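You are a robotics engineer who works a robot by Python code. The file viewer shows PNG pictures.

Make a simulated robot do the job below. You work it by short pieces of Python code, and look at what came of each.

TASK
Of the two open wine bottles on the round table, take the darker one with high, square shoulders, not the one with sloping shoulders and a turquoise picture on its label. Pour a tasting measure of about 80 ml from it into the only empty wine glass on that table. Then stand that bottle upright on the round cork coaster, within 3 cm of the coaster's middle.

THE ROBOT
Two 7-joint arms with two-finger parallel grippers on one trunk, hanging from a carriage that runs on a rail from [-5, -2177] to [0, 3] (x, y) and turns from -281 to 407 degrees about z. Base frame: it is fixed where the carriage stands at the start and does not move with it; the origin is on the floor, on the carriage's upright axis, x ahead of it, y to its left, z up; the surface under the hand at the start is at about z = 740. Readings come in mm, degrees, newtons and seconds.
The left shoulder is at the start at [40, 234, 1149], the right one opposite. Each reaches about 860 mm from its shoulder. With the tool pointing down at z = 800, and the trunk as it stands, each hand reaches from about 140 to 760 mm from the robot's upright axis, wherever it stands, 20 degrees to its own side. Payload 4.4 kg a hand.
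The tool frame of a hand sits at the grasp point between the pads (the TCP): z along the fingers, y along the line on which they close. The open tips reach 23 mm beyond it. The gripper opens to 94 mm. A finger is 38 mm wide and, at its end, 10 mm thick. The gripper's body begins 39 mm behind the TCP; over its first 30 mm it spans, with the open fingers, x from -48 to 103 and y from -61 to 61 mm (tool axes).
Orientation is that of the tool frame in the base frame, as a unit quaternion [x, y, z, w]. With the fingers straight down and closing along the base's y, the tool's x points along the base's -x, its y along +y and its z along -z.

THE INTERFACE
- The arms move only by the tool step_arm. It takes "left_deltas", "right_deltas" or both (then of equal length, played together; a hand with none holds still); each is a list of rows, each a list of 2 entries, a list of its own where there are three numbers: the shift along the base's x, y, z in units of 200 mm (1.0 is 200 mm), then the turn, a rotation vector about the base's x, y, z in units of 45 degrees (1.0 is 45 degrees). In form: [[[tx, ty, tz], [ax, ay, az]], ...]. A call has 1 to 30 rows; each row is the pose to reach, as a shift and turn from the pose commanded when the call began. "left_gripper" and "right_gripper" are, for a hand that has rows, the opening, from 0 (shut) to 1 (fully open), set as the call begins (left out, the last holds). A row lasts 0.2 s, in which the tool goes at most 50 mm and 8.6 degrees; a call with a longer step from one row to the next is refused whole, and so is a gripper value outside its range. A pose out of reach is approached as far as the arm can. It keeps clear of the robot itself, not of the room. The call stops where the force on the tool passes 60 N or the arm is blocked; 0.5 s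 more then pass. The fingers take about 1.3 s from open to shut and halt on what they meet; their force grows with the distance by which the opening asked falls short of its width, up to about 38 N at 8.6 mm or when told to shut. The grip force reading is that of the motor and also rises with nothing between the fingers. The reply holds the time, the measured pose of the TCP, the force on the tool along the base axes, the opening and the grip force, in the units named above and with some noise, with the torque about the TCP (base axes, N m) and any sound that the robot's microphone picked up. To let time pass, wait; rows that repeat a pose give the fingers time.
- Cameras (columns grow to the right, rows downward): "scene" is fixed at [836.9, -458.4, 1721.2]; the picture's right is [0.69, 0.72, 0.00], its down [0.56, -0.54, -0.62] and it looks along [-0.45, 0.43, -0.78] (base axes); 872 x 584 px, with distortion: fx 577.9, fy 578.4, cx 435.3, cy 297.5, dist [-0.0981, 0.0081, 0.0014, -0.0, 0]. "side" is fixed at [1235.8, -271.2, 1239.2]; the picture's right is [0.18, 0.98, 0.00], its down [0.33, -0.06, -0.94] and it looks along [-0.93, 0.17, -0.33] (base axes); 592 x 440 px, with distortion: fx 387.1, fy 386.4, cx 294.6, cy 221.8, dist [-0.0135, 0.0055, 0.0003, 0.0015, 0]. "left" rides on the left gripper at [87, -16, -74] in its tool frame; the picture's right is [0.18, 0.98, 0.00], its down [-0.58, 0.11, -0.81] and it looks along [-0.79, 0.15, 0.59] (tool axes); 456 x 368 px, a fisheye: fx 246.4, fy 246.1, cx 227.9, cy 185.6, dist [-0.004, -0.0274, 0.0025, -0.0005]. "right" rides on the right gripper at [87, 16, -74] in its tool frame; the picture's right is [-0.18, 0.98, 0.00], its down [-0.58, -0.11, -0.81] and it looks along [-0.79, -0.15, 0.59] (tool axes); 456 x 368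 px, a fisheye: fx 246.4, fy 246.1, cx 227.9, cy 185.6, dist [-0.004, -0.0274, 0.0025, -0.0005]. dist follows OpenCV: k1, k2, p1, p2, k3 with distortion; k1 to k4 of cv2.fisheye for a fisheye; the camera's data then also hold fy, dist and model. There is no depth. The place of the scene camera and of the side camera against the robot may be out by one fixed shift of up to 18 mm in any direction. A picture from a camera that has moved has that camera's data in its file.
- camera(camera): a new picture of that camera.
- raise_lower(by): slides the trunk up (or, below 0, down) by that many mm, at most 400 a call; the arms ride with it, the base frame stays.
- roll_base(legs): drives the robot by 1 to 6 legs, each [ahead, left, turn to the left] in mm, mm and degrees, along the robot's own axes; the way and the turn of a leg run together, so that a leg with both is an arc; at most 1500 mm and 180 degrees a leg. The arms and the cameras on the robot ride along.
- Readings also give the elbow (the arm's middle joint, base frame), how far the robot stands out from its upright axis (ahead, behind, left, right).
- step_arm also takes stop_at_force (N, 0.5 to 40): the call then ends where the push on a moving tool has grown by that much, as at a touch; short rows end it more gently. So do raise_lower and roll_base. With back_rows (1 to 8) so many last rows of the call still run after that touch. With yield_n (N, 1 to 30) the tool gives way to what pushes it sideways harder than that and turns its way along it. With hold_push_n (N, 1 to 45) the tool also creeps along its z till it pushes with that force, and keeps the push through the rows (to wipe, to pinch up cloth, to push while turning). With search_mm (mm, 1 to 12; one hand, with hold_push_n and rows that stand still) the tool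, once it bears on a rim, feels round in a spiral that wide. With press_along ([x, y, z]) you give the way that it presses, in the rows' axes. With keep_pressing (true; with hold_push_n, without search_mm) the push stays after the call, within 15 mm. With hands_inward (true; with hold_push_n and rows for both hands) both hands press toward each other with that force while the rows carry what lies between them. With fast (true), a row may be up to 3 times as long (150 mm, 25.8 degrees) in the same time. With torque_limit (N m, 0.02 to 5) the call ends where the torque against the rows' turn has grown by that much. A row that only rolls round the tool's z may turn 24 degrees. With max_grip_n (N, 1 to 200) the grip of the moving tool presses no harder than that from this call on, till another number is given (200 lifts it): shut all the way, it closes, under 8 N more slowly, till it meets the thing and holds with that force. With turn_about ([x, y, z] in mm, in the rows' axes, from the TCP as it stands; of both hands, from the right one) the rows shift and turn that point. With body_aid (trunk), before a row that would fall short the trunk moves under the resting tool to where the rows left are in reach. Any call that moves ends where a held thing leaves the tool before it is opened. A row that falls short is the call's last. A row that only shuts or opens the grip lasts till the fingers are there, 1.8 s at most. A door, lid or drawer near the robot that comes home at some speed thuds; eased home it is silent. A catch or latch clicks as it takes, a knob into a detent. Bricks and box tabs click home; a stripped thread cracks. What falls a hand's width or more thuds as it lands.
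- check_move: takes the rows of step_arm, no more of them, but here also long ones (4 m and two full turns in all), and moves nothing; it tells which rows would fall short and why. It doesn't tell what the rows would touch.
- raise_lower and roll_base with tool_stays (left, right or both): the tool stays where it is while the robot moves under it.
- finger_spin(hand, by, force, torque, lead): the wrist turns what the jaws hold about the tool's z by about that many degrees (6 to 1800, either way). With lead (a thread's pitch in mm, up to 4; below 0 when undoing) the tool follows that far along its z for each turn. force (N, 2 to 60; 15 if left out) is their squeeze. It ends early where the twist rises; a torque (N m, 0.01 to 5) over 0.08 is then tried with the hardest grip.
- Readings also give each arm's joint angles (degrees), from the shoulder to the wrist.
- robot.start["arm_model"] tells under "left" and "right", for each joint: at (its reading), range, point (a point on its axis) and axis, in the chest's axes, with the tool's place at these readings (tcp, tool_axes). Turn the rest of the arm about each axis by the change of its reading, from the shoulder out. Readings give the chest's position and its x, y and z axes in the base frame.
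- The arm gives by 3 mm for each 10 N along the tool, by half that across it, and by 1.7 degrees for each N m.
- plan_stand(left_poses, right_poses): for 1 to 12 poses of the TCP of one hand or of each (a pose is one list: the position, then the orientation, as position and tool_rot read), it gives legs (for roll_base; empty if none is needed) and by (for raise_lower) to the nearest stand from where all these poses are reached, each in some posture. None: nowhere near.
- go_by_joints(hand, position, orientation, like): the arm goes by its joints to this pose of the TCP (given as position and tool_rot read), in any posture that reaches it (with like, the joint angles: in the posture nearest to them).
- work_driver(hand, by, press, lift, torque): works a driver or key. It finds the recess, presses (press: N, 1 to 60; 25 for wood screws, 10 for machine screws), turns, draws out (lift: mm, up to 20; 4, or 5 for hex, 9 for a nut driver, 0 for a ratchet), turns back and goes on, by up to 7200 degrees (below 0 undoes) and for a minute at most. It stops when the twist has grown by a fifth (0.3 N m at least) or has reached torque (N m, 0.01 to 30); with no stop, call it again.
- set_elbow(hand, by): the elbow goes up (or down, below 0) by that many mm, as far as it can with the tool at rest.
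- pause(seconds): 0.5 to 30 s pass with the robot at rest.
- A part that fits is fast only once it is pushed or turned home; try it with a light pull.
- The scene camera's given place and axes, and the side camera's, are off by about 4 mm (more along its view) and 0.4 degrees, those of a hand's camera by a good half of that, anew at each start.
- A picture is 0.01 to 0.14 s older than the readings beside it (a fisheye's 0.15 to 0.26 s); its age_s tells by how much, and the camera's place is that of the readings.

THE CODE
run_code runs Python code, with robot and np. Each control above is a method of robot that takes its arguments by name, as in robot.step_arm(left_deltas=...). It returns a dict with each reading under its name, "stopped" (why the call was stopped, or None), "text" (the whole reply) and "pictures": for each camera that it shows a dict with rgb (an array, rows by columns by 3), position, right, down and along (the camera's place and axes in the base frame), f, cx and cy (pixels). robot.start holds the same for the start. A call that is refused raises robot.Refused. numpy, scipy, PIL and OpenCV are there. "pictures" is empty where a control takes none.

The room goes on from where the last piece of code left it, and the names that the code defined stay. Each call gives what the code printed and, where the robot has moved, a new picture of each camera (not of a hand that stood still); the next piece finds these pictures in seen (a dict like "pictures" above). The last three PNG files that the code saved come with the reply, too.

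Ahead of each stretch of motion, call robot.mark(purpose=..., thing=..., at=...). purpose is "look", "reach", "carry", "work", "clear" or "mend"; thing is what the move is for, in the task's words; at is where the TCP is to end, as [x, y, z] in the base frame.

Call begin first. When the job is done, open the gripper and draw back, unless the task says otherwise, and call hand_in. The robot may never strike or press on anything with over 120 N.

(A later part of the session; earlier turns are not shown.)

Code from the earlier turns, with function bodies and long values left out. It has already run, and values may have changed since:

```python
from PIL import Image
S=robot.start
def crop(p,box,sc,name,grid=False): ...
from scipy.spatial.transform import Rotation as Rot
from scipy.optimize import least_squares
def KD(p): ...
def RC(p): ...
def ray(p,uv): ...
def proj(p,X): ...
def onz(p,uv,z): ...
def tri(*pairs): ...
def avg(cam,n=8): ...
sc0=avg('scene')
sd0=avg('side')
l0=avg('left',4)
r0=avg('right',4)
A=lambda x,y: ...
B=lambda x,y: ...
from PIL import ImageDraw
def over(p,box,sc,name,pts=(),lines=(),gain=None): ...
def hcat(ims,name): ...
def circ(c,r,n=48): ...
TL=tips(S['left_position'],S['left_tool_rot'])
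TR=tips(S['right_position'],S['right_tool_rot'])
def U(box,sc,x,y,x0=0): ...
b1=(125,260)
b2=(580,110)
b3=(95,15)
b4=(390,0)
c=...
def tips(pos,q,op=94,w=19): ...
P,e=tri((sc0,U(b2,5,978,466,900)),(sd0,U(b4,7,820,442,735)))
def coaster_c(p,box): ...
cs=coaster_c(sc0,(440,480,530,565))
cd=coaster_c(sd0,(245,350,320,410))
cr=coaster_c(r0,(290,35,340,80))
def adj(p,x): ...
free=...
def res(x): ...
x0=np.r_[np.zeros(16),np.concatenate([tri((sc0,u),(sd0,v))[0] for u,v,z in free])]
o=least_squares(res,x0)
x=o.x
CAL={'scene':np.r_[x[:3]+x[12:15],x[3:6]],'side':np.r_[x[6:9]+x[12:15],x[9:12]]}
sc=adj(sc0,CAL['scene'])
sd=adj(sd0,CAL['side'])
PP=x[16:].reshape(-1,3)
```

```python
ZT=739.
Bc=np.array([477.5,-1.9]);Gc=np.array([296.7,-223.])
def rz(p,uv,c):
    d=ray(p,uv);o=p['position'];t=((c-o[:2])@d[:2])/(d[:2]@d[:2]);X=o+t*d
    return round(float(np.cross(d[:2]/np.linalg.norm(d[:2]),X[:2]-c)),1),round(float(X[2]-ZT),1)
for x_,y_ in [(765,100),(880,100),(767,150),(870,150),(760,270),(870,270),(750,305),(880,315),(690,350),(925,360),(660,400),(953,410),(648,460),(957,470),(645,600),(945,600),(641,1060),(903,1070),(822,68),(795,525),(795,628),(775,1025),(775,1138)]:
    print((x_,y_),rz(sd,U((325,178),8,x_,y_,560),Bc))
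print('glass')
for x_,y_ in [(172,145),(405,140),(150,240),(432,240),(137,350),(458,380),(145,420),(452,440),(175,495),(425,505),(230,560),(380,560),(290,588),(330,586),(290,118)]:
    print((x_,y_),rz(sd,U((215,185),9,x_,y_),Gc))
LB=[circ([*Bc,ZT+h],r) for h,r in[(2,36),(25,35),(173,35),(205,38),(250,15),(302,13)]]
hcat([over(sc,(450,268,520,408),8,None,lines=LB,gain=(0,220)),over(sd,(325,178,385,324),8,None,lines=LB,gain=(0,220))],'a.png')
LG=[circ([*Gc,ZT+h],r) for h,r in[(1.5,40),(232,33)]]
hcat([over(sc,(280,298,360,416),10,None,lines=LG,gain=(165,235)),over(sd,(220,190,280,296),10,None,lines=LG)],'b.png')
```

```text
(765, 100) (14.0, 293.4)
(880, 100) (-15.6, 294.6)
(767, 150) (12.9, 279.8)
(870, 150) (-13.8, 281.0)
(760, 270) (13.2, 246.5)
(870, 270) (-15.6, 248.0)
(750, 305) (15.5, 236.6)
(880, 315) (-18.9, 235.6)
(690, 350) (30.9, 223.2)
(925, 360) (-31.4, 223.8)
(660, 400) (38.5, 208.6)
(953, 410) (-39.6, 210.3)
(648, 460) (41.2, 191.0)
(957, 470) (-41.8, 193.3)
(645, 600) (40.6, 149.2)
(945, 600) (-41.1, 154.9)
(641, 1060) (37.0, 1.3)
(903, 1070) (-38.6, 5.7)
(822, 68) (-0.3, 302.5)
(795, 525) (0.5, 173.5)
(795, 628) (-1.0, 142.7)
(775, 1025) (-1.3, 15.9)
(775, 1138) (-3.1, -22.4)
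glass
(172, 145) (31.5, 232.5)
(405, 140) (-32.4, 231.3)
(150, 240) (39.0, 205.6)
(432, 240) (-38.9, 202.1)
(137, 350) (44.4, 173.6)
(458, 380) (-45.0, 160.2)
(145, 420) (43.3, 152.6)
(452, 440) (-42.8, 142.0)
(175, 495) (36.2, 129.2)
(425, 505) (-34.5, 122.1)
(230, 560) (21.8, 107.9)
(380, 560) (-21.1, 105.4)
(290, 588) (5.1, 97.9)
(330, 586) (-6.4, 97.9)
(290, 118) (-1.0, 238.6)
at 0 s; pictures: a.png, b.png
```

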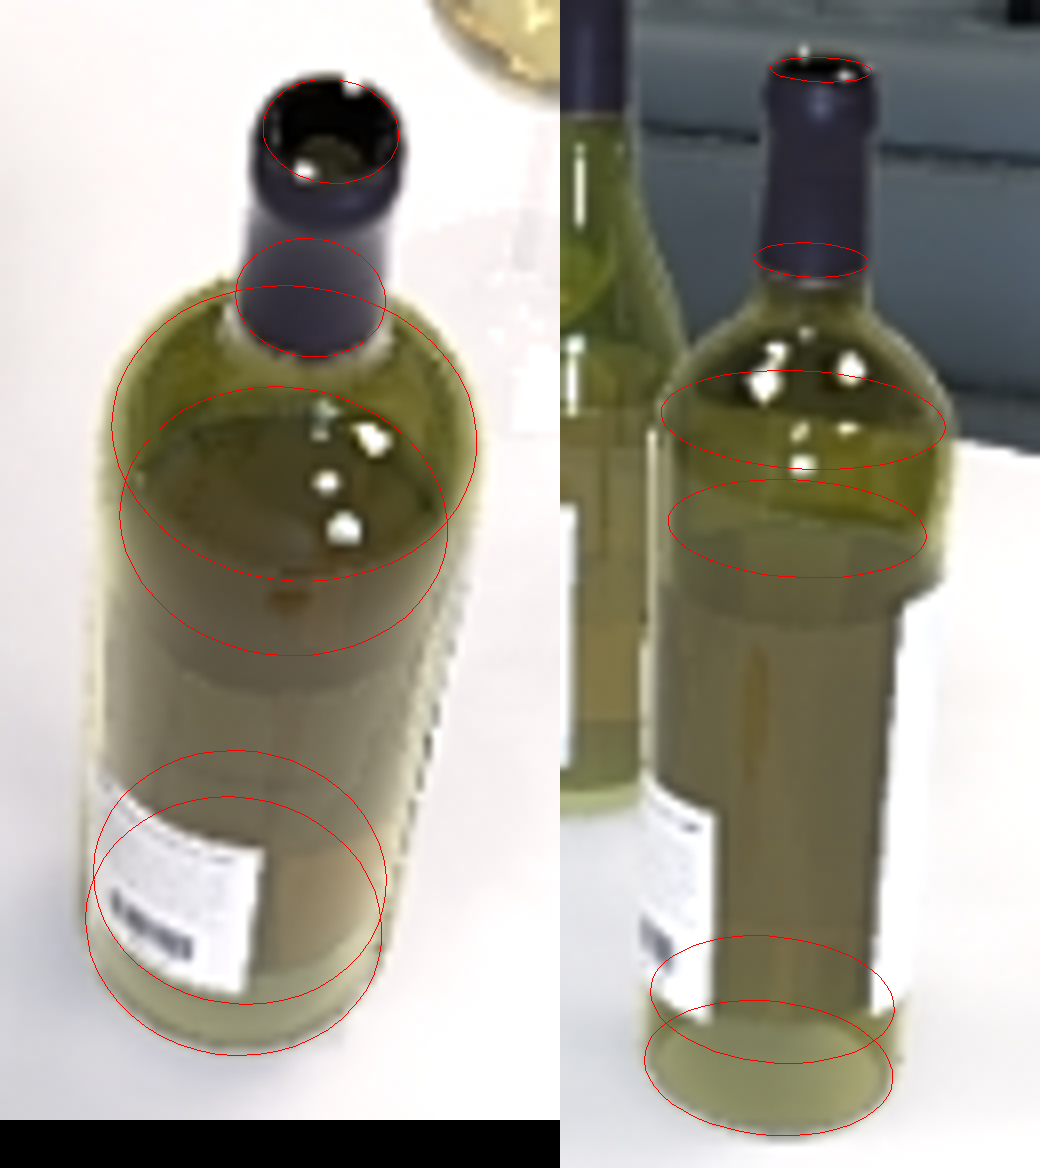

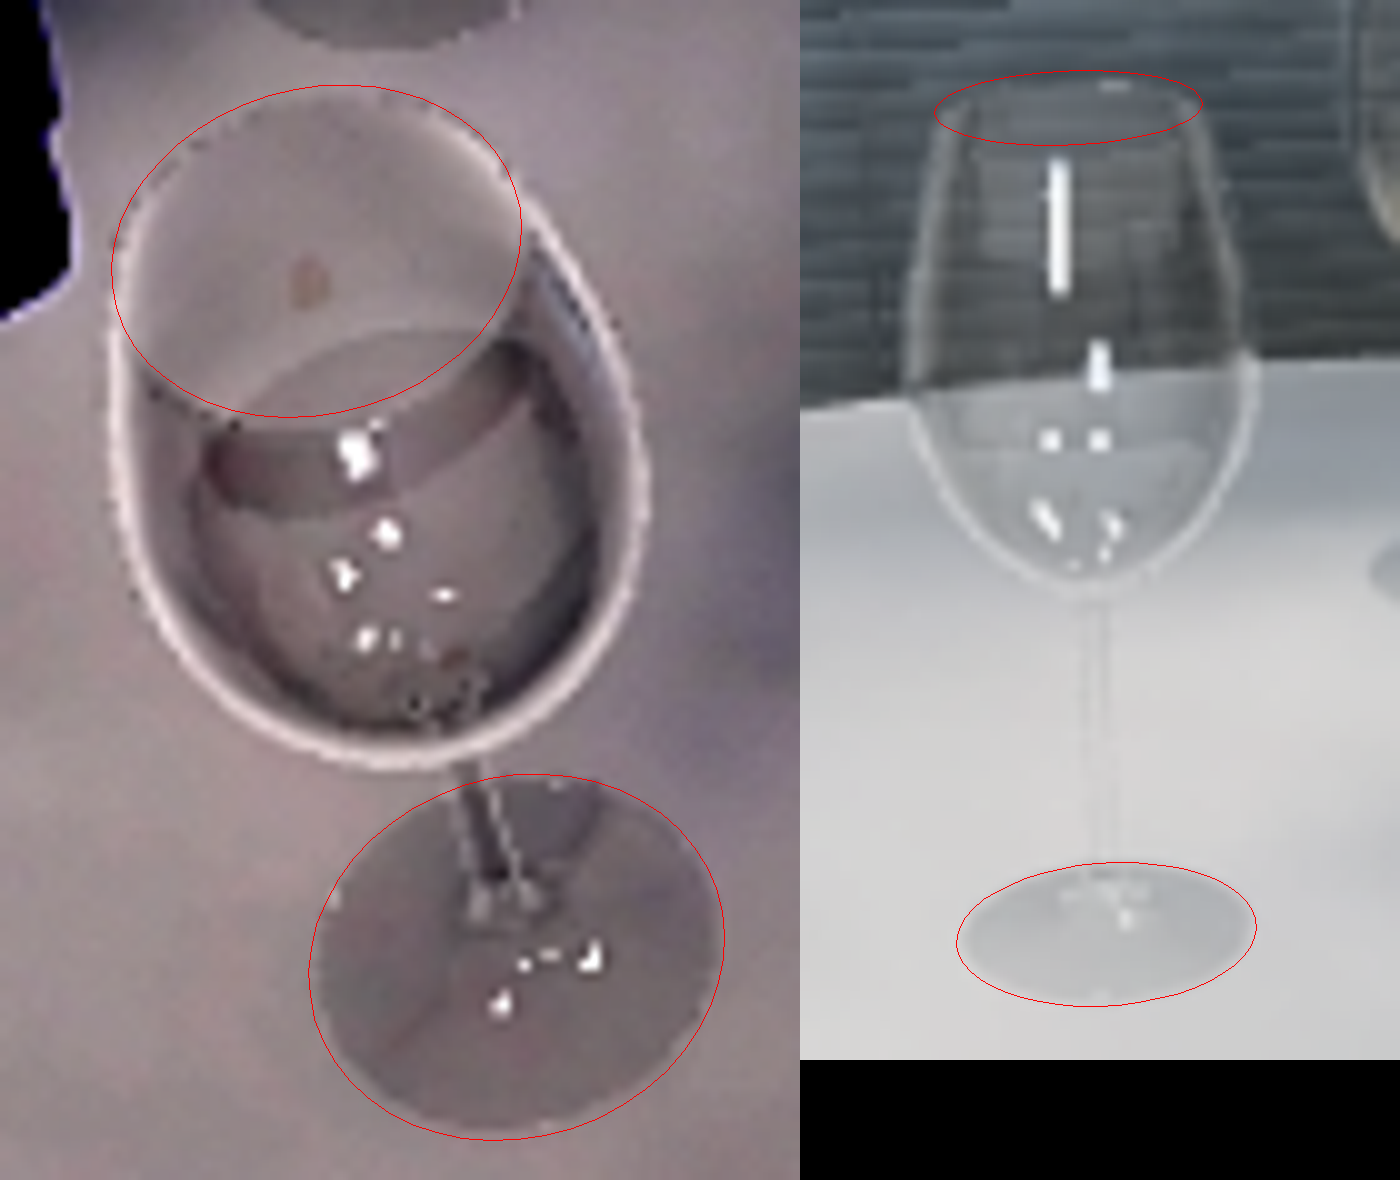

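```python
AM=S['arm_model']['right']
def fk(q,chest=np.array(S['chest position'])):
    R=np.eye(3);t=np.zeros(3);pts=[]
    for i in range(7):
        p=np.array(AM['point'][i]);a=np.array(AM['axis'][i]);pts.append(R@p+t+chest)
        Ri=Rot.from_rotvec(a*np.radians(q[i]-AM['at'][i])).as_matrix()
        t=t+R@(p-Ri@p);R=R@Ri
    return R@np.array(AM['tcp'])+t+chest,R@np.array(AM['tool_axes']).T,np.array(pts)
LO,HI=np.array(AM['range']).T
def ik(P,R,q0,chest=np.array(S['chest position']),w=0.02,elbz=None):
    def f(q):
        p,r,pts=fk(q,chest)
        e=[p-P,np.degrees(Rot.from_matrix(r@R.T).as_rotvec())*4,(q-q0)*w]
        if elbz is not None:e.append([(pts[3][2]-elbz)*.1])
        return np.concatenate(e)
    o=least_squares(f,np.clip(q0,LO+.1,HI-.1),bounds=(LO,HI));return o.x,np.linalg.norm(o.fun[:6])
def Rh(az,tilt=0):
    z=np.array([np.cos(np.radians(az)),np.sin(np.radians(az)),0]);x=np.array([0,0,1.]);y=np.cross(z,x)
    return Rot.from_rotvec(-z*np.radians(tilt)).as_matrix()@np.c_[x,y,z]
def rows_from(P0,R0,poses):
    return [[list(map(float,(np.array(P)-P0)/200)),list(map(float,np.degrees(Rot.from_matrix(R@R0.T).as_rotvec())/45))] for P,R in poses]
from scipy.spatial.transform import Slerp
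def sl(R0,R1,s): return Slerp([0,1],Rot.from_matrix([R0,R1]))(s).as_matrix()
P0=np.array(S['right_position']);R0=Rot.from_quat(S['right_tool_rot']).as_matrix();q0=np.array(S['right_joint angles'])
print(Rh(90,80).round(2))
for az in (80,90,100):
    z=Rh(az)[:,2];Pg=np.r_[Bc,865]-6*z;Pp=Pg-90*z
    q=q0.copy();poses=[(P0+(Pp-P0)*s,sl(R0,Rh(az),s)) for s in np.linspace(0,1,17)[1:]]+[(Pp+(Pg-Pp)*s,Rh(az)) for s in(.5,1)]
    for i,(P,R) in enumerate(poses):
        q,e=ik(P,R,q)
        if i%4==3 or i==17:print(az,i,q.round(),round(e,1),fk(q)[2][3].round(),fk(q)[2][5].round())
    r=robot.check_move(right_deltas=rows_from(P0,R0,poses));print(r['text'])
```

```text
[[-0.98  0.17  0.  ]
 [ 0.   -0.    1.  ]
 [ 0.17  0.98  0.  ]]
80 3 [ 120.   60. -103.   97.  -49.   98. -119.] 0.0 [ 230. -543. 1251.] [ 500. -375. 1325.]
80 7 [ 106.   61. -106.  104.  -36.   71. -108.] 0.0 [ 241. -550. 1196.] [ 505. -358. 1180.]
80 11 [  84.   59. -104.  107.  -19.   44. -112.] 0.0 [ 258. -540. 1120.] [ 480. -322. 1021.]
80 15 [  50.   49.  -85.  103.    5.   28. -130.] 0.0 [ 247. -500.  980.] [ 433. -256.  865.]
80 17 [  51.   38.  -85.   99.    5.   20. -130.] 0.0 [ 289. -439.  954.] [ 448. -167.  865.]
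every row is in reach
90 3 [ 120.   58. -103.   95.  -49.  100. -121.] 0.0 [ 237. -538. 1254.] [ 509. -370. 1325.]
90 7 [ 105.   58. -106.  100.  -35.   77. -110.] 0.0 [ 258. -537. 1199.] [ 526. -351. 1181.]
90 11 [  85.   55. -104.  100.  -18.   55. -113.] 0.0 [ 280. -523. 1122.] [ 514. -318. 1023.]
90 15 [  59.   46.  -93.   95.    3.   41. -125.] 0.0 [ 282. -483. 1002.] [ 478. -260.  865.]
90 17 [  59.   36.  -92.   94.    4.   32. -126.] 0.0 [ 314. -429.  980.] [ 478. -170.  865.]
every row is in reach
100 3 [ 119.   57. -103.   94.  -49.  102. -123.] 0.0 [ 245. -531. 1256.] [ 518. -365. 1326.]
100 7 [ 105.   55. -106.   95.  -34.   83. -113.] 0.0 [ 275. -524. 1202.] [ 547. -342. 1183.]
100 11 [  86.   50. -105.   93.  -18.   65. -114.] 0.0 [ 303. -503. 1124.] [ 548. -309. 1025.]
100 15 [  64.   41.  -97.   85.    0.   55. -121.] 0.0 [ 311. -457. 1013.] [ 522. -256.  865.]
100 17 [  63.   33.  -97.   87.    1.   44. -122.] 0.0 [ 334. -412.  996.] [ 507. -167.  865.]
every row is in reach
at 0 s; pictures: scene, side
```

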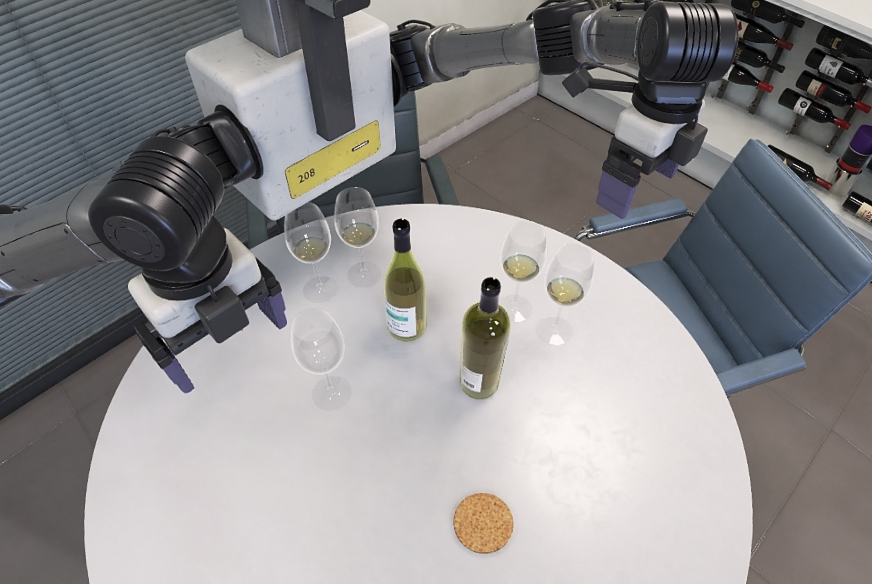

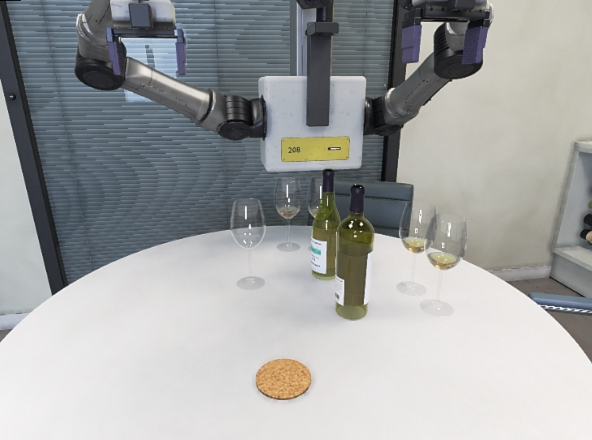

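```python
HG=121.;DZ=6.
def lip_tool(): return np.array([302-HG,-12.,DZ])
def pour_pose(az,tilt,lip):
    R=Rh(az,tilt);return np.array(lip)-R@lip_tool(),R
OBS={'E':(Gc,45,968),'B2':(PP[1][:2],42,1037),'g1':(PP[3][:2],45,968),'g3':(PP[4][:2],45,968),'g4':(PP[5][:2],45,968)}
def clear(q,chest=np.array(S['chest position'])):
    p,R,pts=fk(q,chest);out=[]
    for a,b in((pts[1],pts[3]),(pts[3],pts[5]),(pts[5],p)):
        X=a+(b-a)*np.linspace(0,1,20)[:,None]
        out.append(round(min(np.hypot(np.maximum(np.linalg.norm(X[:,:2]-c,axis=1)-r,0),np.maximum(X[:,2]-h,0)).min() for c,r,h in OBS.values())))
    return out
def seg(a,b,n): return [(a[0]+(b[0]-a[0])*s,sl(a[1],b[1],s)) for s in np.linspace(0,1,n+1)[1:]]
azg=95
z=Rh(azg)[:,2];Pg=np.r_[Bc,ZT+HG]-DZ*z;Pp=Pg-90*z
for azp in(20,35,50,65):
    Pq,Rq=pour_pose(azp,82,[*Gc,985])
    keys=[(P0,R0),(Pp,Rh(azg)),(Pg,Rh(azg)),(Pg+[0,-10,40],Rh(azg)),(np.array([480,-230,930.]),Rh((azg+azp)/2)),(Pq,Rh(azp,20)),pour_pose(azp,70,[*Gc,1000]),pour_pose(azp,95,[*Gc,985]),(Pq,Rh(azp,20)),(np.array([664,-195,866.]),Rh(45))]
    q=q0.copy();print('azp',azp)
    for a,b in zip(keys[:-1],keys[1:]):
        for P,R in seg(a,b,10): q,e=ik(P,R,q)
        print('  ',q.round(),round(e,1),fk(q)[2][3].round(),clear(q))
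    poses=sum([seg(a,b,3) for a,b in zip(keys[:-1],keys[1:])],[])
    print(robot.check_move(right_deltas=rows_from(P0,R0,poses))['text'])
```

```text
azp 20
   [  61.   43.  -95.   89.    2.   49. -124.] 0.0 [ 297. -470. 1006.] [168, 126, 154]
   [  61.   34.  -95.   90.    2.   39. -124.] 0.0 [ 324. -420.  986.] [126, 88, 156]
   [  65.   37.  -95.   95.    3.   37. -121.] 0.0 [ 325. -438. 1011.] [146, 95, 155]
   [  38.   68.  -66.  114.   23.   18. -141.] 0.0 [ 155. -571. 1024.] [212, 128, 113]
   [ -51.   51.   31.  136.   27.   -0. -172.] 0.0 [-114. -538.  989.] [212, 202, 136]
   [ -48.   49.   26.  135.  -27.    1. -172.] 0.0 [-118. -526.  970.] [212, 197, 129]
   [ -59.   57.   41.  140.  -40.   -5. -172.] 0.0 [-106. -562. 1034.] [212, 206, 142]
   [ -51.   52.   31.  136.   -7.   -0. -138.] 0.0 [-114. -538.  989.] [212, 202, 136]
   [  43.   39.  -59.   77.    0.   17. -124.] 0.0 [ 263. -451.  936.] [150, 144, 222]
every row is in reach
azp 35
   [  61.   43.  -95.   89.    2.   49. -124.] 0.0 [ 297. -470. 1006.] [168, 126, 154]
   [  61.   34.  -95.   90.    2.   39. -124.] 0.0 [ 324. -420.  986.] [126, 88, 156]
   [  65.   37.  -95.   95.    3.   37. -121.] 0.0 [ 325. -438. 1011.] [146, 95, 155]
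   [  50.   68.  -78.  110.   17.   27. -134.] 0.0 [ 174. -571. 1045.] [212, 147, 124]
   [ -50.   70.   25.  128.   35.   14. -172.] 0.0 [ -28. -593. 1055.] [212, 202, 136]
   [ -38.   58.   19.  127.  -22.   13. -172.] 0.0 [ -51. -559.  982.] [212, 197, 129]
   [ -42.   62.   30.  131.  -38.   11. -172.] 0.0 [ -47. -574. 1012.] [212, 206, 142]
   [ -42.   64.   23.  128.   -3.   12. -136.] 0.0 [ -42. -577. 1015.] [212, 202, 136]
   [  42.   39.  -57.   77.   -6.   17. -120.] 0.0 [ 260. -448.  931.] [149, 142, 222]
every row is in reach
azp 50
   [  61.   43.  -95.   89.    2.   49. -124.] 0.0 [ 297. -470. 1006.] [168, 126, 154]
   [  61.   34.  -95.   90.    2.   39. -124.] 0.0 [ 324. -420.  986.] [126, 88, 156]
   [  65.   37.  -95.   95.    3.   37. -121.] 0.0 [ 325. -438. 1011.] [146, 95, 155]
   [  58.   67.  -86.  106.   12.   36. -127.] 0.0 [ 191. -567. 1056.] [212, 165, 132]
   [  38.   88.  -69.  119.   41.   30. -172.] 0.1 [  74. -609. 1123.] [212, 202, 136]
   [ -19.   66.    1.  118.  -19.   25. -172.] 0.0 [  19. -577.  994.] [212, 197, 129]
   [ -19.   65.   12.  123.  -36.   26. -172.] 0.0 [  19. -577.  994.] [212, 206, 142]
   [ -20.   72.    1.  119.   -5.   24. -131.] 0.0 [  31. -592. 1032.] [212, 202, 136]
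   [  40.   37.  -52.   77.  -17.   17. -111.] 0.0 [ 255. -442.  920.] [146, 138, 222]
right hand would fall short: row 16 (row 16: joint 7 at its end (1 is at the shoulder); short by 7.0 mm and 18.0 degrees; another posture of the arm reaches the last pose; with body_aid the robot looks for a place from which the rows are in reach)
azp 65
   [  61.   43.  -95.   89.    2.   49. -124.] 0.0 [ 297. -470. 1006.] [168, 126, 154]
   [  61.   34.  -95.   90.    2.   39. -124.] 0.0 [ 324. -420.  986.] [126, 88, 156]
   [  65.   37.  -95.   95.    3.   37. -121.] 0.0 [ 325. -438. 1011.] [146, 95, 155]
   [  63.   65.  -91.  102.    7.   44. -123.] 0.0 [ 207. -561. 1062.] [212, 180, 137]
   [  56.   79.  -82.  111.   16.   36. -147.] 0.0 [ 125. -598. 1097.] [212, 202, 136]
   [   8.   68.  -25.  111.  -17.   37. -172.] 0.0 [  88. -579. 1004.] [212, 197, 129]
   [   4.   63.   -8.  115.  -36.   40. -172.] 0.0 [  85. -568.  979.] [212, 206, 142]
   [  11.   71.  -27.  111.  -14.   36. -121.] 0.0 [  95. -584. 1020.] [212, 202, 136]
   [  38.   36.  -49.   77.  -24.   18. -106.] 0.0 [ 252. -438.  914.] [144, 135, 222]
every row is in reach
at 0 s; pictures: scene, side
```

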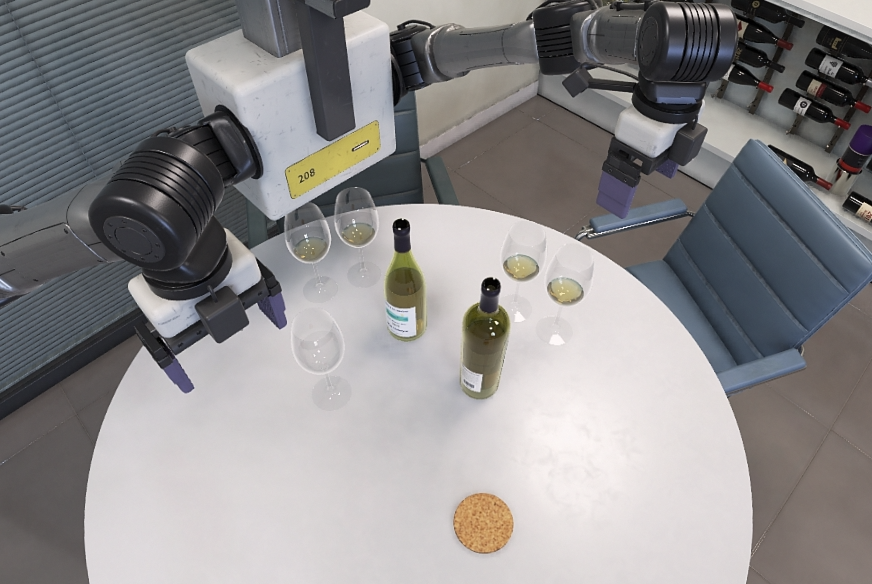

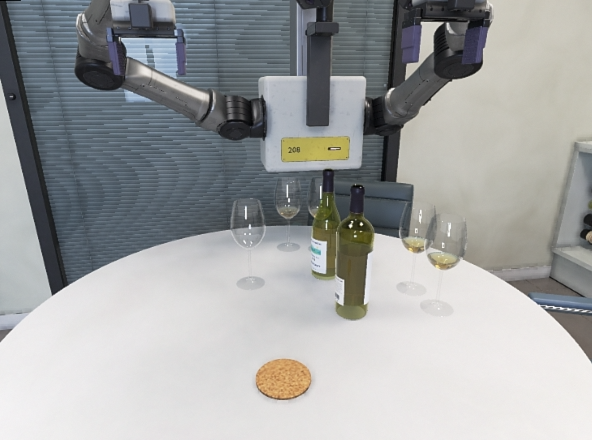

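```python
CH0=np.array(S['chest position'])
def ik_free(P,R,q0,elbz,chest=CH0):
    def f(q):
        p,r,pts=fk(q,chest)
        return np.concatenate([p-P,np.degrees(Rot.from_matrix(r@R.T).as_rotvec())*4,(q-q0)*.001,[(pts[3][2]-elbz)*.1]])
    o=least_squares(f,q0,bounds=(np.r_[LO[:4],-400,-180,-400],np.r_[HI[:4],400,180,400]));return o.x,np.linalg.norm(o.fun[:6])
def table(name,P,R,q,chest=CH0,zs=(950,1000,1050,1100,1150,1200,1250)):
    print(name,P.round())
    for ez in zs:
        q,e=ik_free(P,R,q,ez,chest);print('   ',q.round(),round(e,1),fk(q,chest)[2][3].round(),clear(q,chest))
np.set_printoptions(suppress=True,linewidth=160)
table('grasp',Pg,Rh(azg),np.array([61,34,-95,90,2,39,-124.]))
for azp in(0,20,40,65,90):
    table('pour%d'%azp,*pour_pose(azp,88,[*Gc,985]),np.array([0,63,-8,115,-30,30,-172.]))
```

```text
grasp [478.  -8. 860.]
    [  52.   34.  -82.   90.  -15.   40. -111.] 0.0 [ 301. -419.  950.] [121, 78, 156]
    [  64.   34. -100.   90.    9.   39. -129.] 0.0 [ 333. -418. 1000.] [129, 91, 156]
    [  75.   31. -118.   90.   32.   43. -146.] 0.0 [ 362. -402. 1050.] [141, 99, 156]
    [  86.   24. -135.   90.   52.   52. -159.] 0.0 [ 389. -366. 1100.] [158, 106, 156]
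    [  91.   17. -147.   90.   64.   60. -165.] 0.2 [ 404. -329. 1131.] [172, 112, 156]
    [  91.   17. -147.   90.   64.   60. -165.] 0.7 [ 404. -330. 1132.] [172, 112, 156]
    [  92.   17. -147.   90.   64.   60. -165.] 1.3 [ 404. -330. 1132.] [173, 112, 156]
pour0 [ 291. -404.  991.]
    [ -54.   34.   36.  144.   -8.   -8. -213.] 26.5 [-188. -457.  950.] [211, 214, 152]
    [ -62.   42.   35.  144.  -57.  -15. -161.] 26.5 [-181. -500. 1000.] [212, 214, 152]
    [ -66.   47.   35.  144.  -65.  -21. -152.] 26.5 [-171. -521. 1027.] [212, 214, 152]
    [ -66.   47.   35.  144.  -65.  -21. -152.] 26.5 [-171. -521. 1027.] [212, 214, 151]
    [ -66.   47.   35.  144.  -65.  -21. -152.] 26.5 [-170. -522. 1027.] [212, 214, 151]
    [ -66.   47.   35.  144.  -65.  -21. -152.] 26.5 [-169. -522. 1027.] [212, 213, 151]
    [ -66.   47.   35.  144.  -65.  -21. -152.] 26.5 [-169. -523. 1028.] [212, 213, 151]
pour20 [ 353. -395.  991.]
    [ -44.   45.   34.  138.   79.  -11. -292.] 0.0 [-118. -512.  950.] [212, 203, 138]
    [ -53.   53.   35.  138.   12.   -2. -221.] 0.0 [-112. -545. 1000.] [212, 203, 138]
    [ -63.   60.   38.  138.  -79.  -10. -129.] 0.0 [ -98. -571. 1050.] [212, 203, 138]
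    [ -66.   62.   39.  138.  -80.  -13. -126.] 0.2 [ -92. -577. 1064.] [212, 203, 138]
    [ -66.   63.   39.  138.  -80.  -13. -126.] 0.6 [ -91. -577. 1064.] [212, 203, 138]
    [ -66.   63.   39.  138.  -80.  -13. -126.] 0.9 [ -91. -577. 1064.] [212, 203, 138]
    [ -66.   63.   39.  138.  -80.  -13. -126.] 1.3 [ -90. -577. 1064.] [212, 203, 138]
pour40 [ 409. -366.  991.]
    [ -28.   54.   22.  126.  -55.   24. -152.] 0.0 [ -31. -546.  950.] [212, 203, 138]
    [ -34.   63.   21.  126.  -30.   17. -175.] 0.0 [ -25. -574. 1000.] [212, 203, 138]
    [ -43.   71.   23.  126.   10.   15. -213.] 0.0 [ -12. -594. 1050.] [212, 203, 138]
    [ -60.   79.   34.  126.   44.   19. -244.] 0.0 [   8. -606. 1100.] [212, 203, 138]
    [ -66.   81.   39.  126.   48.   21. -248.] 0.3 [  14. -608. 1110.] [212, 203, 138]
    [ -66.   81.   38.  126.   49.   21. -248.] 0.6 [  14. -608. 1110.] [212, 203, 138]
    [ -66.   81.   38.  126.   49.   21. -248.] 0.9 [  15. -608. 1111.] [212, 203, 138]
pour65 [ 458. -305.  991.]
    [   3.   58.   -6.  113.  -41.   43. -163.] 0.0 [  81. -551.  950.] [212, 203, 138]
    [   7.   67.  -17.  113.  -25.   38. -177.] 0.0 [  88. -577. 1000.] [212, 203, 138]
    [  19.   75.  -35.  113.   -7.   35. -193.] 0.0 [ 101. -593. 1050.] [212, 203, 138]
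    [  54.   80.  -77.  113.   13.   35. -211.] 0.0 [ 119. -599. 1100.] [212, 203, 138]
    [ 102.   78. -132.  113.   31.   39. -227.] 0.0 [ 144. -597. 1150.] [212, 203, 138]
    [ 114.   75. -147.  113.   39.   42. -233.] 0.1 [ 157. -592. 1173.] [212, 203, 138]
    [ 114.   74. -147.  113.   39.   42. -233.] 0.4 [ 157. -591. 1173.] [212, 204, 139]
pour90 [ 478. -229.  991.]
    [  29.   52.  -31.  102.  -37.   62. -167.] 0.0 [ 181. -521.  950.] [211, 182, 138]
    [  40.   59.  -48.  102.  -24.   57. -177.] 0.0 [ 190. -546. 1000.] [212, 191, 138]
    [  56.   64.  -71.  102.  -10.   54. -189.] 0.0 [ 204. -559. 1050.] [212, 196, 138]
    [  76.   65.  -98.  102.    4.   53. -201.] 0.0 [ 221. -561. 1100.] [212, 199, 138]
    [  95.   62. -124.  102.   19.   55. -214.] 0.0 [ 242. -552. 1150.] [212, 201, 138]
    [ 109.   54. -145.  102.   33.   60. -226.] 0.0 [ 268. -529. 1200.] [212, 202, 138]
    [ 110.   53. -147.  102.   35.   61. -228.] 0.3 [ 272. -526. 1206.] [212, 202, 138]
at 0 s; pictures: none, as the robot has not moved
```

```python
def Rp(dirz,phi,tilt):
    d=np.array([np.cos(np.radians(dirz)),np.sin(np.radians(dirz)),0]);ax=np.cross([0,0,1],d)
    return Rot.from_rotvec(ax*np.radians(tilt)).as_matrix()@Rh(dirz-90+phi)
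def pour_pose2(dirz,phi,tilt,lip):
    R=Rp(dirz,phi,tilt);lt=np.array([302-HG,-12*np.cos(np.radians(phi)),DZ+12*np.sin(np.radians(phi))]);return np.array(lip)-R@lt,R
azg=92
z=Rh(azg)[:,2];Pg=np.r_[Bc,ZT+HG]-DZ*z;Pp=Pg-90*z
for dirz,phi in((120,35),(130,35),(130,50),(140,30),(140,42),(150,35)):
    Pq,Rq=pour_pose2(dirz,phi,82,[*Gc,985])
    keys=[(P0,R0),(Pp,Rh(azg)),(Pg,Rh(azg)),(Pg+[0,-10,40],Rh(azg)),(np.array([480,-230,930.]),Rp(dirz,phi,0)),(Pq,Rp(dirz,phi,20)),pour_pose2(dirz,phi,70,[*Gc,1000]),pour_pose2(dirz,phi,95,[*Gc,985]),(Pq,Rp(dirz,phi,20)),(np.array([664,-195,866.]),Rh(60))]
    q=q0.copy();print(dirz,phi,Pq.round())
    for k,(a,b) in enumerate(zip(keys[:-1],keys[1:])):
        for P,R in seg(a,b,10): q,e=ik(P,R,q)
        if k>2:print('  ',q.round(),round(e,1),fk(q)[2][3].round(),clear(q))
    poses=sum([seg(a,b,3) for a,b in zip(keys[:-1],keys[1:])],[])
    print(robot.check_move(right_deltas=rows_from(P0,R0,poses))['text'])
```

```text
120 35 [ 383. -383.  975.]
   [  50.   68.  -78.  110.   17.   27. -133.] 0.0 [ 174. -570. 1044.] [212, 147, 124]
   [  51.   96.  -80.  117.    5.   41. -135.] 0.0 [  36. -611. 1160.] [212, 260, 137]
   [  31.  101.  -60.  130.  -45.    9. -127.] 0.0 [  29. -608. 1198.] [212, 216, 130]
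   [  -1.  125.  -33.  139.  -48.  -15. -129.] 0.0 [  70. -553. 1347.] [212, 224, 142]
   [  41.   97.  -70.  117.    7.   41. -137.] 0.0 [  39. -611. 1166.] [212, 260, 137]
   [  54.   39.  -73.   67.    1.   37. -119.] 0.0 [ 295. -448.  973.] [146, 164, 263]
every row is in reach
130 35 [ 410. -365.  975.]
   [  59.   66.  -87.  105.   10.   39. -125.] 0.0 [ 196. -565. 1057.] [212, 170, 134]
   [  64.   89.  -88.  110.   -5.   49. -126.] 0.0 [  76. -609. 1133.] [212, 260, 137]
   [  64.   93.  -85.  124.  -53.   23. -123.] 0.0 [  50. -611. 1147.] [212, 216, 130]
   [ 66.  98. -76. 134. -96.  26. -95.] 0.0 [  26. -610. 1163.] [212, 224, 142]
   [  65.   89.  -88.  110.   -5.   49. -126.] 0.0 [  76. -609. 1133.] [212, 260, 137]
   [  58.   40.  -82.   67.   13.   37. -126.] 0.0 [ 304. -452.  992.] [151, 169, 263]
every row is in reach
130 50 [ 410. -365.  976.]
   [  67.   62.  -94.   96.    3.   56. -119.] 0.0 [ 228. -550. 1066.] [212, 196, 138]
   [  75.   84.  -95.  104.  -15.   64. -117.] 0.0 [ 109. -604. 1127.] [212, 277, 137]
   [  79.   90.  -93.  123.  -68.   42. -105.] 0.0 [  72. -610. 1141.] [212, 223, 131]
   [ 85.  92. -87. 133. -97.  49. -89.] 0.0 [  56. -611. 1149.] [212, 232, 143]
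   [  74.   84.  -94.  104.  -15.   64. -117.] 0.0 [ 109. -604. 1127.] [212, 277, 137]
   [  59.   40.  -82.   67.   13.   37. -126.] 0.0 [ 305. -452.  992.] [151, 169, 263]
every row is in reach
140 30 [ 432. -344.  975.]
   [  62.   65.  -90.  102.    7.   44. -123.] 0.0 [ 206. -561. 1061.] [212, 180, 137]
   [  68.   83.  -90.  107.   -6.   52. -125.] 0.0 [ 113. -603. 1119.] [212, 253, 137]
   [  69.   88.  -90.  119.  -38.   28. -141.] 0.0 [  84. -608. 1132.] [212, 213, 130]
   [  74.   92.  -85.  128.  -72.   24. -123.] 0.0 [  58. -611. 1147.] [212, 221, 142]
   [  67.   83.  -89.  107.   -6.   52. -125.] 0.0 [ 113. -603. 1119.] [212, 253, 137]
   [  59.   40.  -82.   67.   13.   37. -126.] 0.0 [ 305. -452.  992.] [151, 169, 263]
every row is in reach
140 42 [ 433. -343.  976.]
   [  67.   61.  -95.   95.    2.   58. -118.] 0.0 [ 232. -548. 1066.] [212, 198, 138]
   [  75.   79.  -95.  101.  -13.   64. -119.] 0.0 [ 140. -596. 1120.] [212, 268, 137]
   [  79.   85.  -95.  118.  -56.   39. -122.] 0.0 [ 100. -606. 1135.] [212, 220, 131]
   [  86.   89.  -90.  129.  -85.   39. -107.] 0.0 [  75. -609. 1146.] [212, 228, 143]
   [  74.   79.  -94.  101.  -13.   64. -119.] 0.0 [ 139. -596. 1119.] [212, 268, 137]
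   [  59.   40.  -83.   67.   13.   37. -126.] 0.0 [ 305. -452.  992.] [151, 169, 263]
every row is in reach
150 35 [ 451. -318.  975.]
   [  68.   60.  -96.   93.    1.   61. -117.] 0.0 [ 239. -543. 1067.] [212, 201, 138]
   [  75.   74.  -95.   99.  -12.   65. -121.] 0.0 [ 171. -586. 1112.] [212, 256, 137]
   [  78.   80.  -95.  114.  -43.   40. -138.] 0.0 [ 132. -599. 1126.] [212, 216, 130]
   [  85.   85.  -92.  123.  -67.   34. -129.] 0.0 [ 104. -606. 1142.] [212, 224, 142]
   [  75.   74.  -94.   99.  -12.   65. -121.] 0.0 [ 170. -586. 1111.] [212, 256, 137]
   [  59.   40.  -83.   67.   14.   38. -127.] 0.0 [ 305. -452.  993.] [152, 169, 263]
every row is in reach
at 0 s; pictures: scene, side
```

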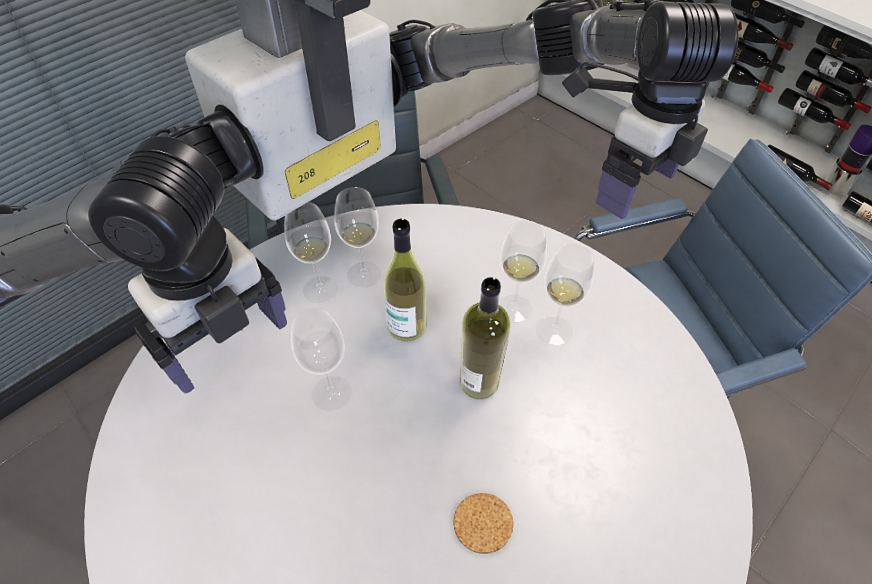

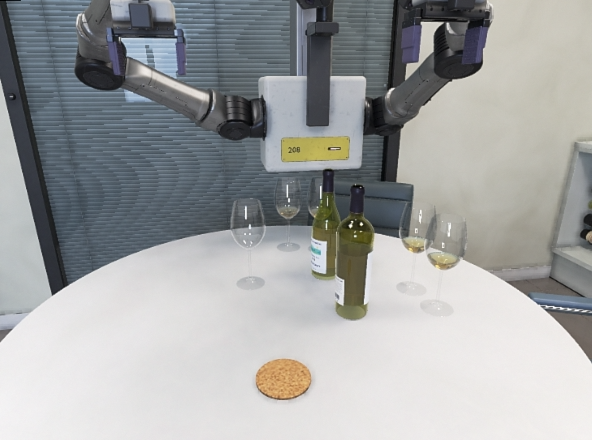

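```python
print({k:v for k,v in r.items() if k!='pictures'})
# bottle inside model
bh=np.array([37,100,150,192,209,223,236,247,302.]);br=np.array([33.5,35.3,36.7,37.5,35,27,13.5,10,9.5])
hh=np.arange(37.5,302,1.);rr=np.interp(hh,bh,br)
def vol_at(tilt,head=0):
    t=np.radians(tilt);zl=302*np.cos(t)-9.5*np.sin(t)+head
    u=np.clip((zl-hh*np.cos(t))/np.sin(t)/rr,-1,1)
    return (rr**2*(np.arcsin(u)+u*np.sqrt(1-u*u)+np.pi/2)).sum()/1000
print('V0',(np.pi*rr[hh<158]**2).sum()/1000,'full',(np.pi*rr**2).sum()/1000)
for t in range(68,90,2):print(t,[round(vol_at(t,h)) for h in(0,3,6,9)])
# glass outline, from ridge of rim light in the scene picture
gh=np.array([98,101,106.5,115,125.5,137,147,165,185,204,228.5]);gr=np.array([5,12,20,28,34.8,40,42.8,44.3,42.7,38.7,31.8])
LG=[circ([*Gc,ZT+h],r) for h,r in zip(gh,gr)]
hcat([over(sc,(280,298,360,390),11,None,lines=LG,gain=(165,235)),over(sd,(220,190,280,260),12,None,lines=LG)],'b.png')
hcat([over(sc,(495,215,600,320),8,None),over(sd,(392,195,472,280),9,None)],'a.png')
```

```text
{'stopped': None, 'text': 'every row is in reach', 'every row is in reach': ''}
V0 471.857068721976 full 770.7927990506347
68 [760, 765, 768, 769]
70 [752, 760, 766, 769]
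72 [740, 752, 761, 767]
74 [723, 739, 752, 761]
76 [700, 720, 737, 751]
78 [669, 694, 716, 734]
80 [624, 656, 684, 709]
82 [561, 600, 637, 670]
84 [487, 529, 571, 611]
86 [407, 451, 495, 538]
88 [326, 370, 415, 459]
at 0 s; pictures: b.png, a.png
```

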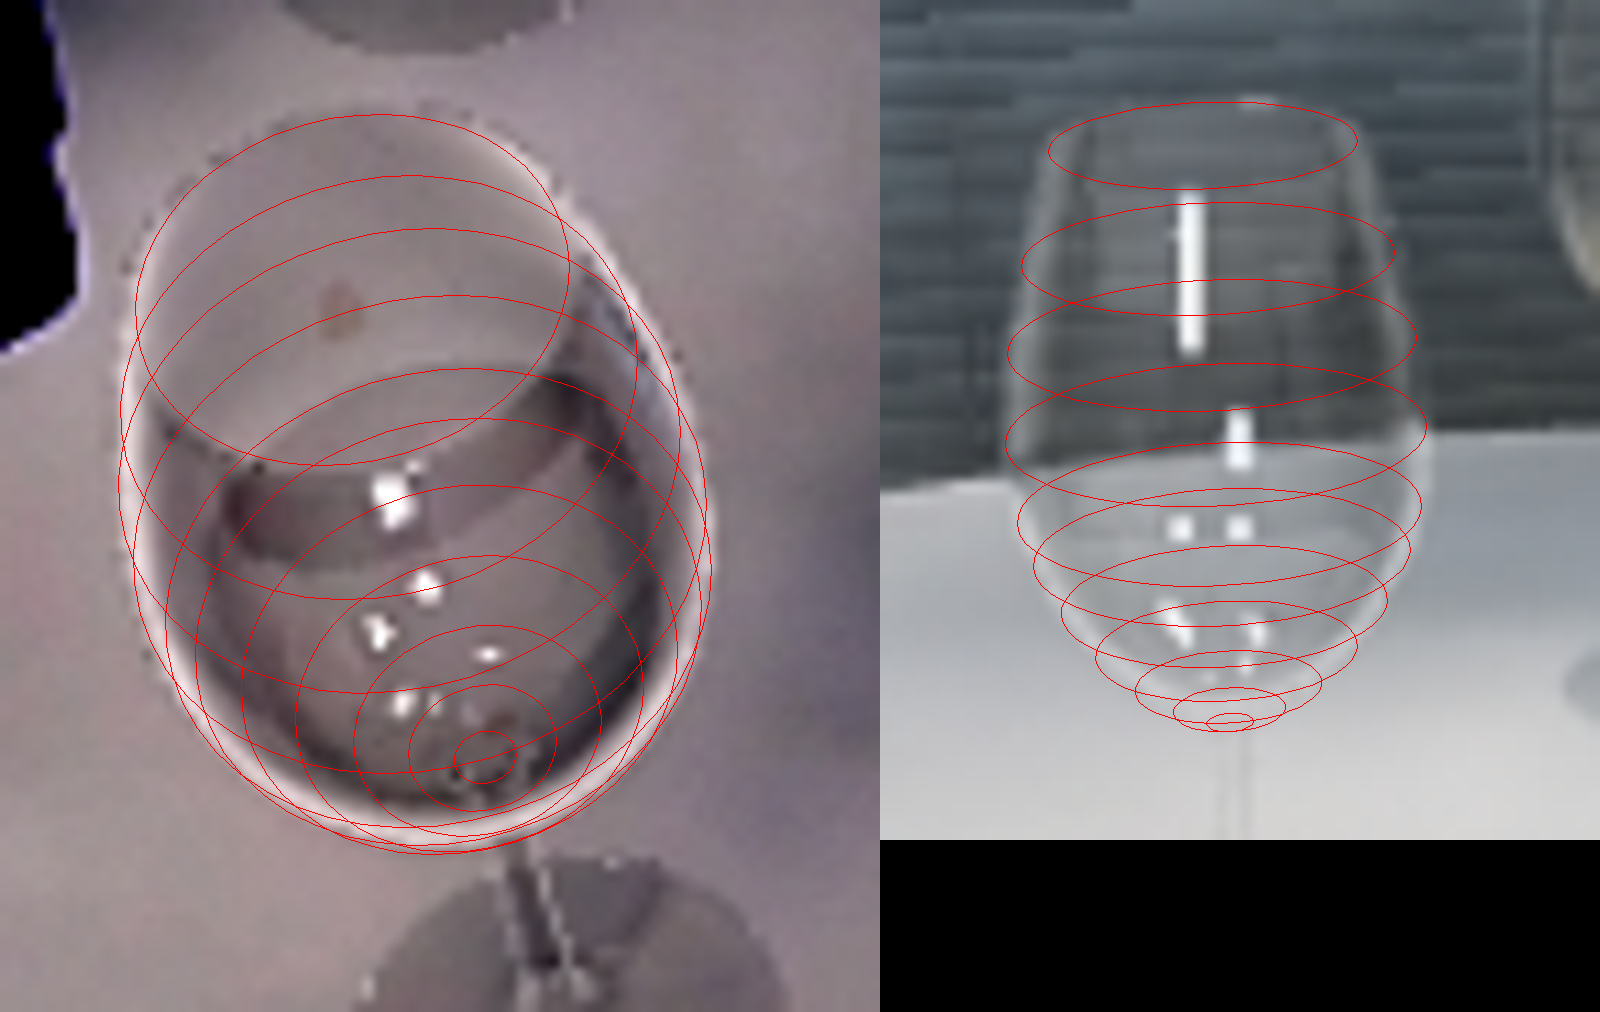

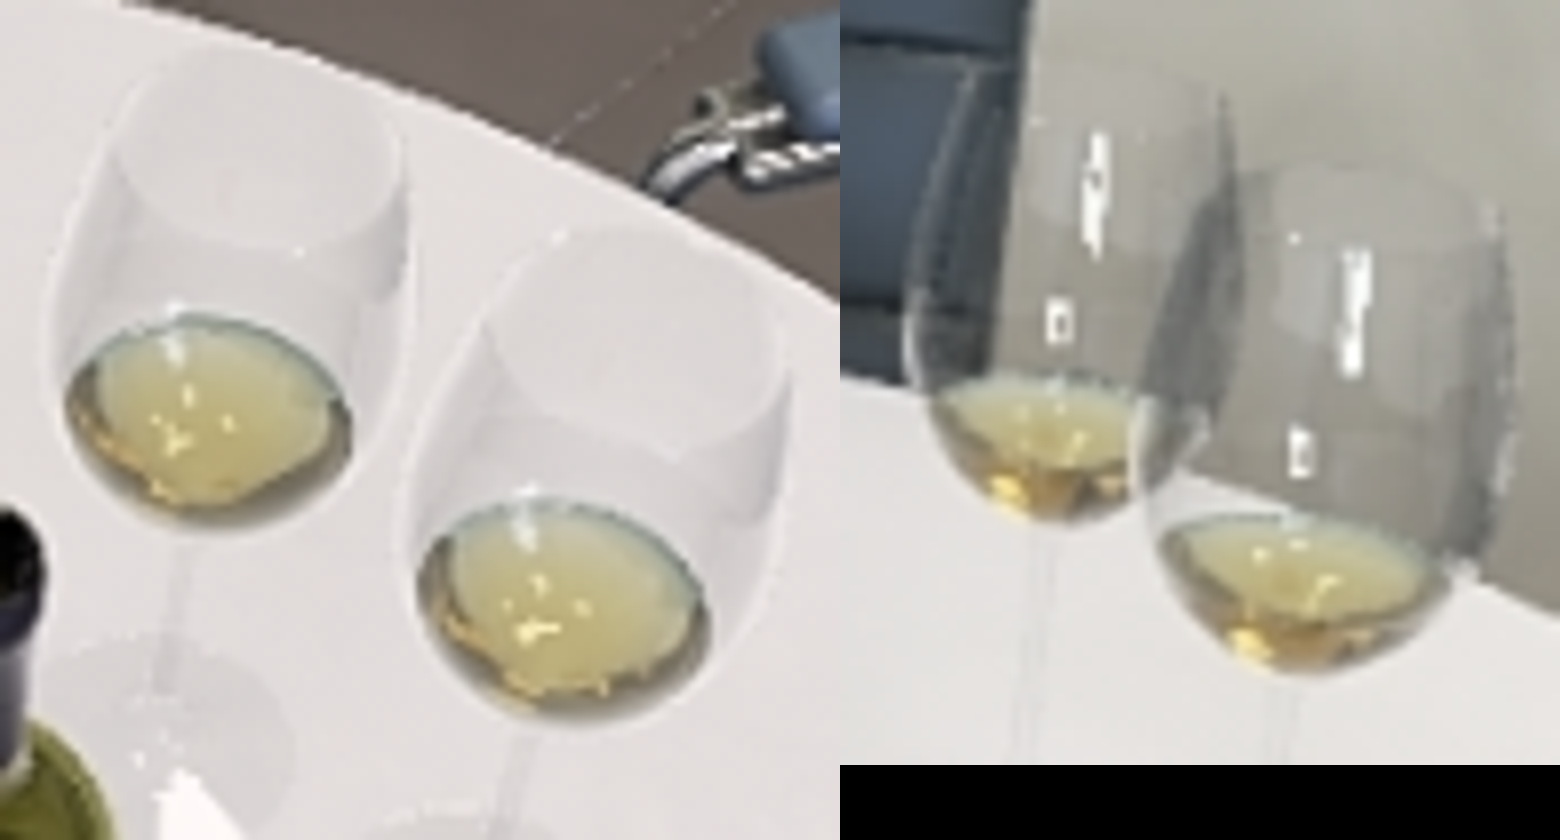

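```python
gh=np.array([98,101,106.5,115,125.5,137,147,165,185,204,228.5]);gr=np.array([4,11,19.3,27.8,35,40.3,43.2,44.6,42.9,38.9,32.0])
from scipy.interpolate import PchipInterpolator
go=PchipInterpolator(gh,gr);H=np.arange(98,228,.1);Ro=go(H);dr=go(H,1)
WALL=1.3
Hi=H+WALL*dr/np.sqrt(1+dr*dr);Ri=Ro-WALL/np.sqrt(1+dr*dr)
Vi=np.r_[0,np.cumsum(np.pi*Ri[1:]**2*np.diff(Hi))]/1000
rin=lambda h:np.interp(h,Hi,Ri);vol=lambda h:np.interp(h,Hi,Vi);hof=lambda v:np.interp(v,Vi,Hi)
print([(v,round(hof(v),1),round(rin(hof(v)),1)) for v in(10,20,40,60,70,80,90,100)],Vi[-1])
def fitdisc(c,obs):
    def f(x):
        return np.concatenate([np.linalg.norm(onz(p,uv,ZT+x[0])[:,:2]-c-x[2:],axis=1)-x[1] for p,uv in obs]+[x[2:]/1.0])
    return least_squares(f,[130,35,0,0]).x
u4=[U((495,215),8,*a) for a in[(418,585),(435,538),(480,508),(545,498),(620,512),(680,555),(712,625),(425,630)]]
v4=[U((392,195),9,*a,840) for a in[(1160,540),(1200,520),(1290,515),(1380,528),(1450,570)]]
x4=fitdisc(PP[5][:2],[(sc,u4),(sd,v4)]);print(x4,rin(x4[0]),vol(x4[0]))
u3=[U((495,215),8,*a) for a in[(65,400),(82,358),(130,325),(195,313),(270,330),(325,372),(353,430),(72,440)]]
x3=fitdisc(PP[4][:2],[(sc,u3)]);print(x3,rin(x3[0]),vol(x3[0]))
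L=[circ([*PP[5][:2],ZT+x4[0]],x4[1]),circ([*PP[4][:2],ZT+x3[0]],x3[1])]+[circ([*PP[i][:2],ZT+228.5],32) for i in(4,5)]
hcat([over(sc,(495,215,600,320),8,None,lines=L),over(sd,(392,195,472,280),9,None,lines=L)],'a.png')
```

```text
[(10, np.float64(111.6), np.float64(23.0)), (20, np.float64(116.6), np.float64(27.4)), (40, np.float64(123.6), np.float64(32.4)), (60, np.float64(129.1), np.float64(35.5)), (70, np.float64(131.6), np.float64(36.7)), (80, np.float64(133.9), np.float64(37.7)), (90, np.float64(136.1), np.float64(38.6)), (100, np.float64(138.2), np.float64(39.3))] 546.1075200291245
[130.77886274  35.3398716   -0.258751     0.19076872] 36.274426053047684 66.68237821262063
[132.4838102   35.22980933  -0.72948069  -0.48524444] 37.071274930838534 73.89702628771948
at 0 s; pictures: a.png
```

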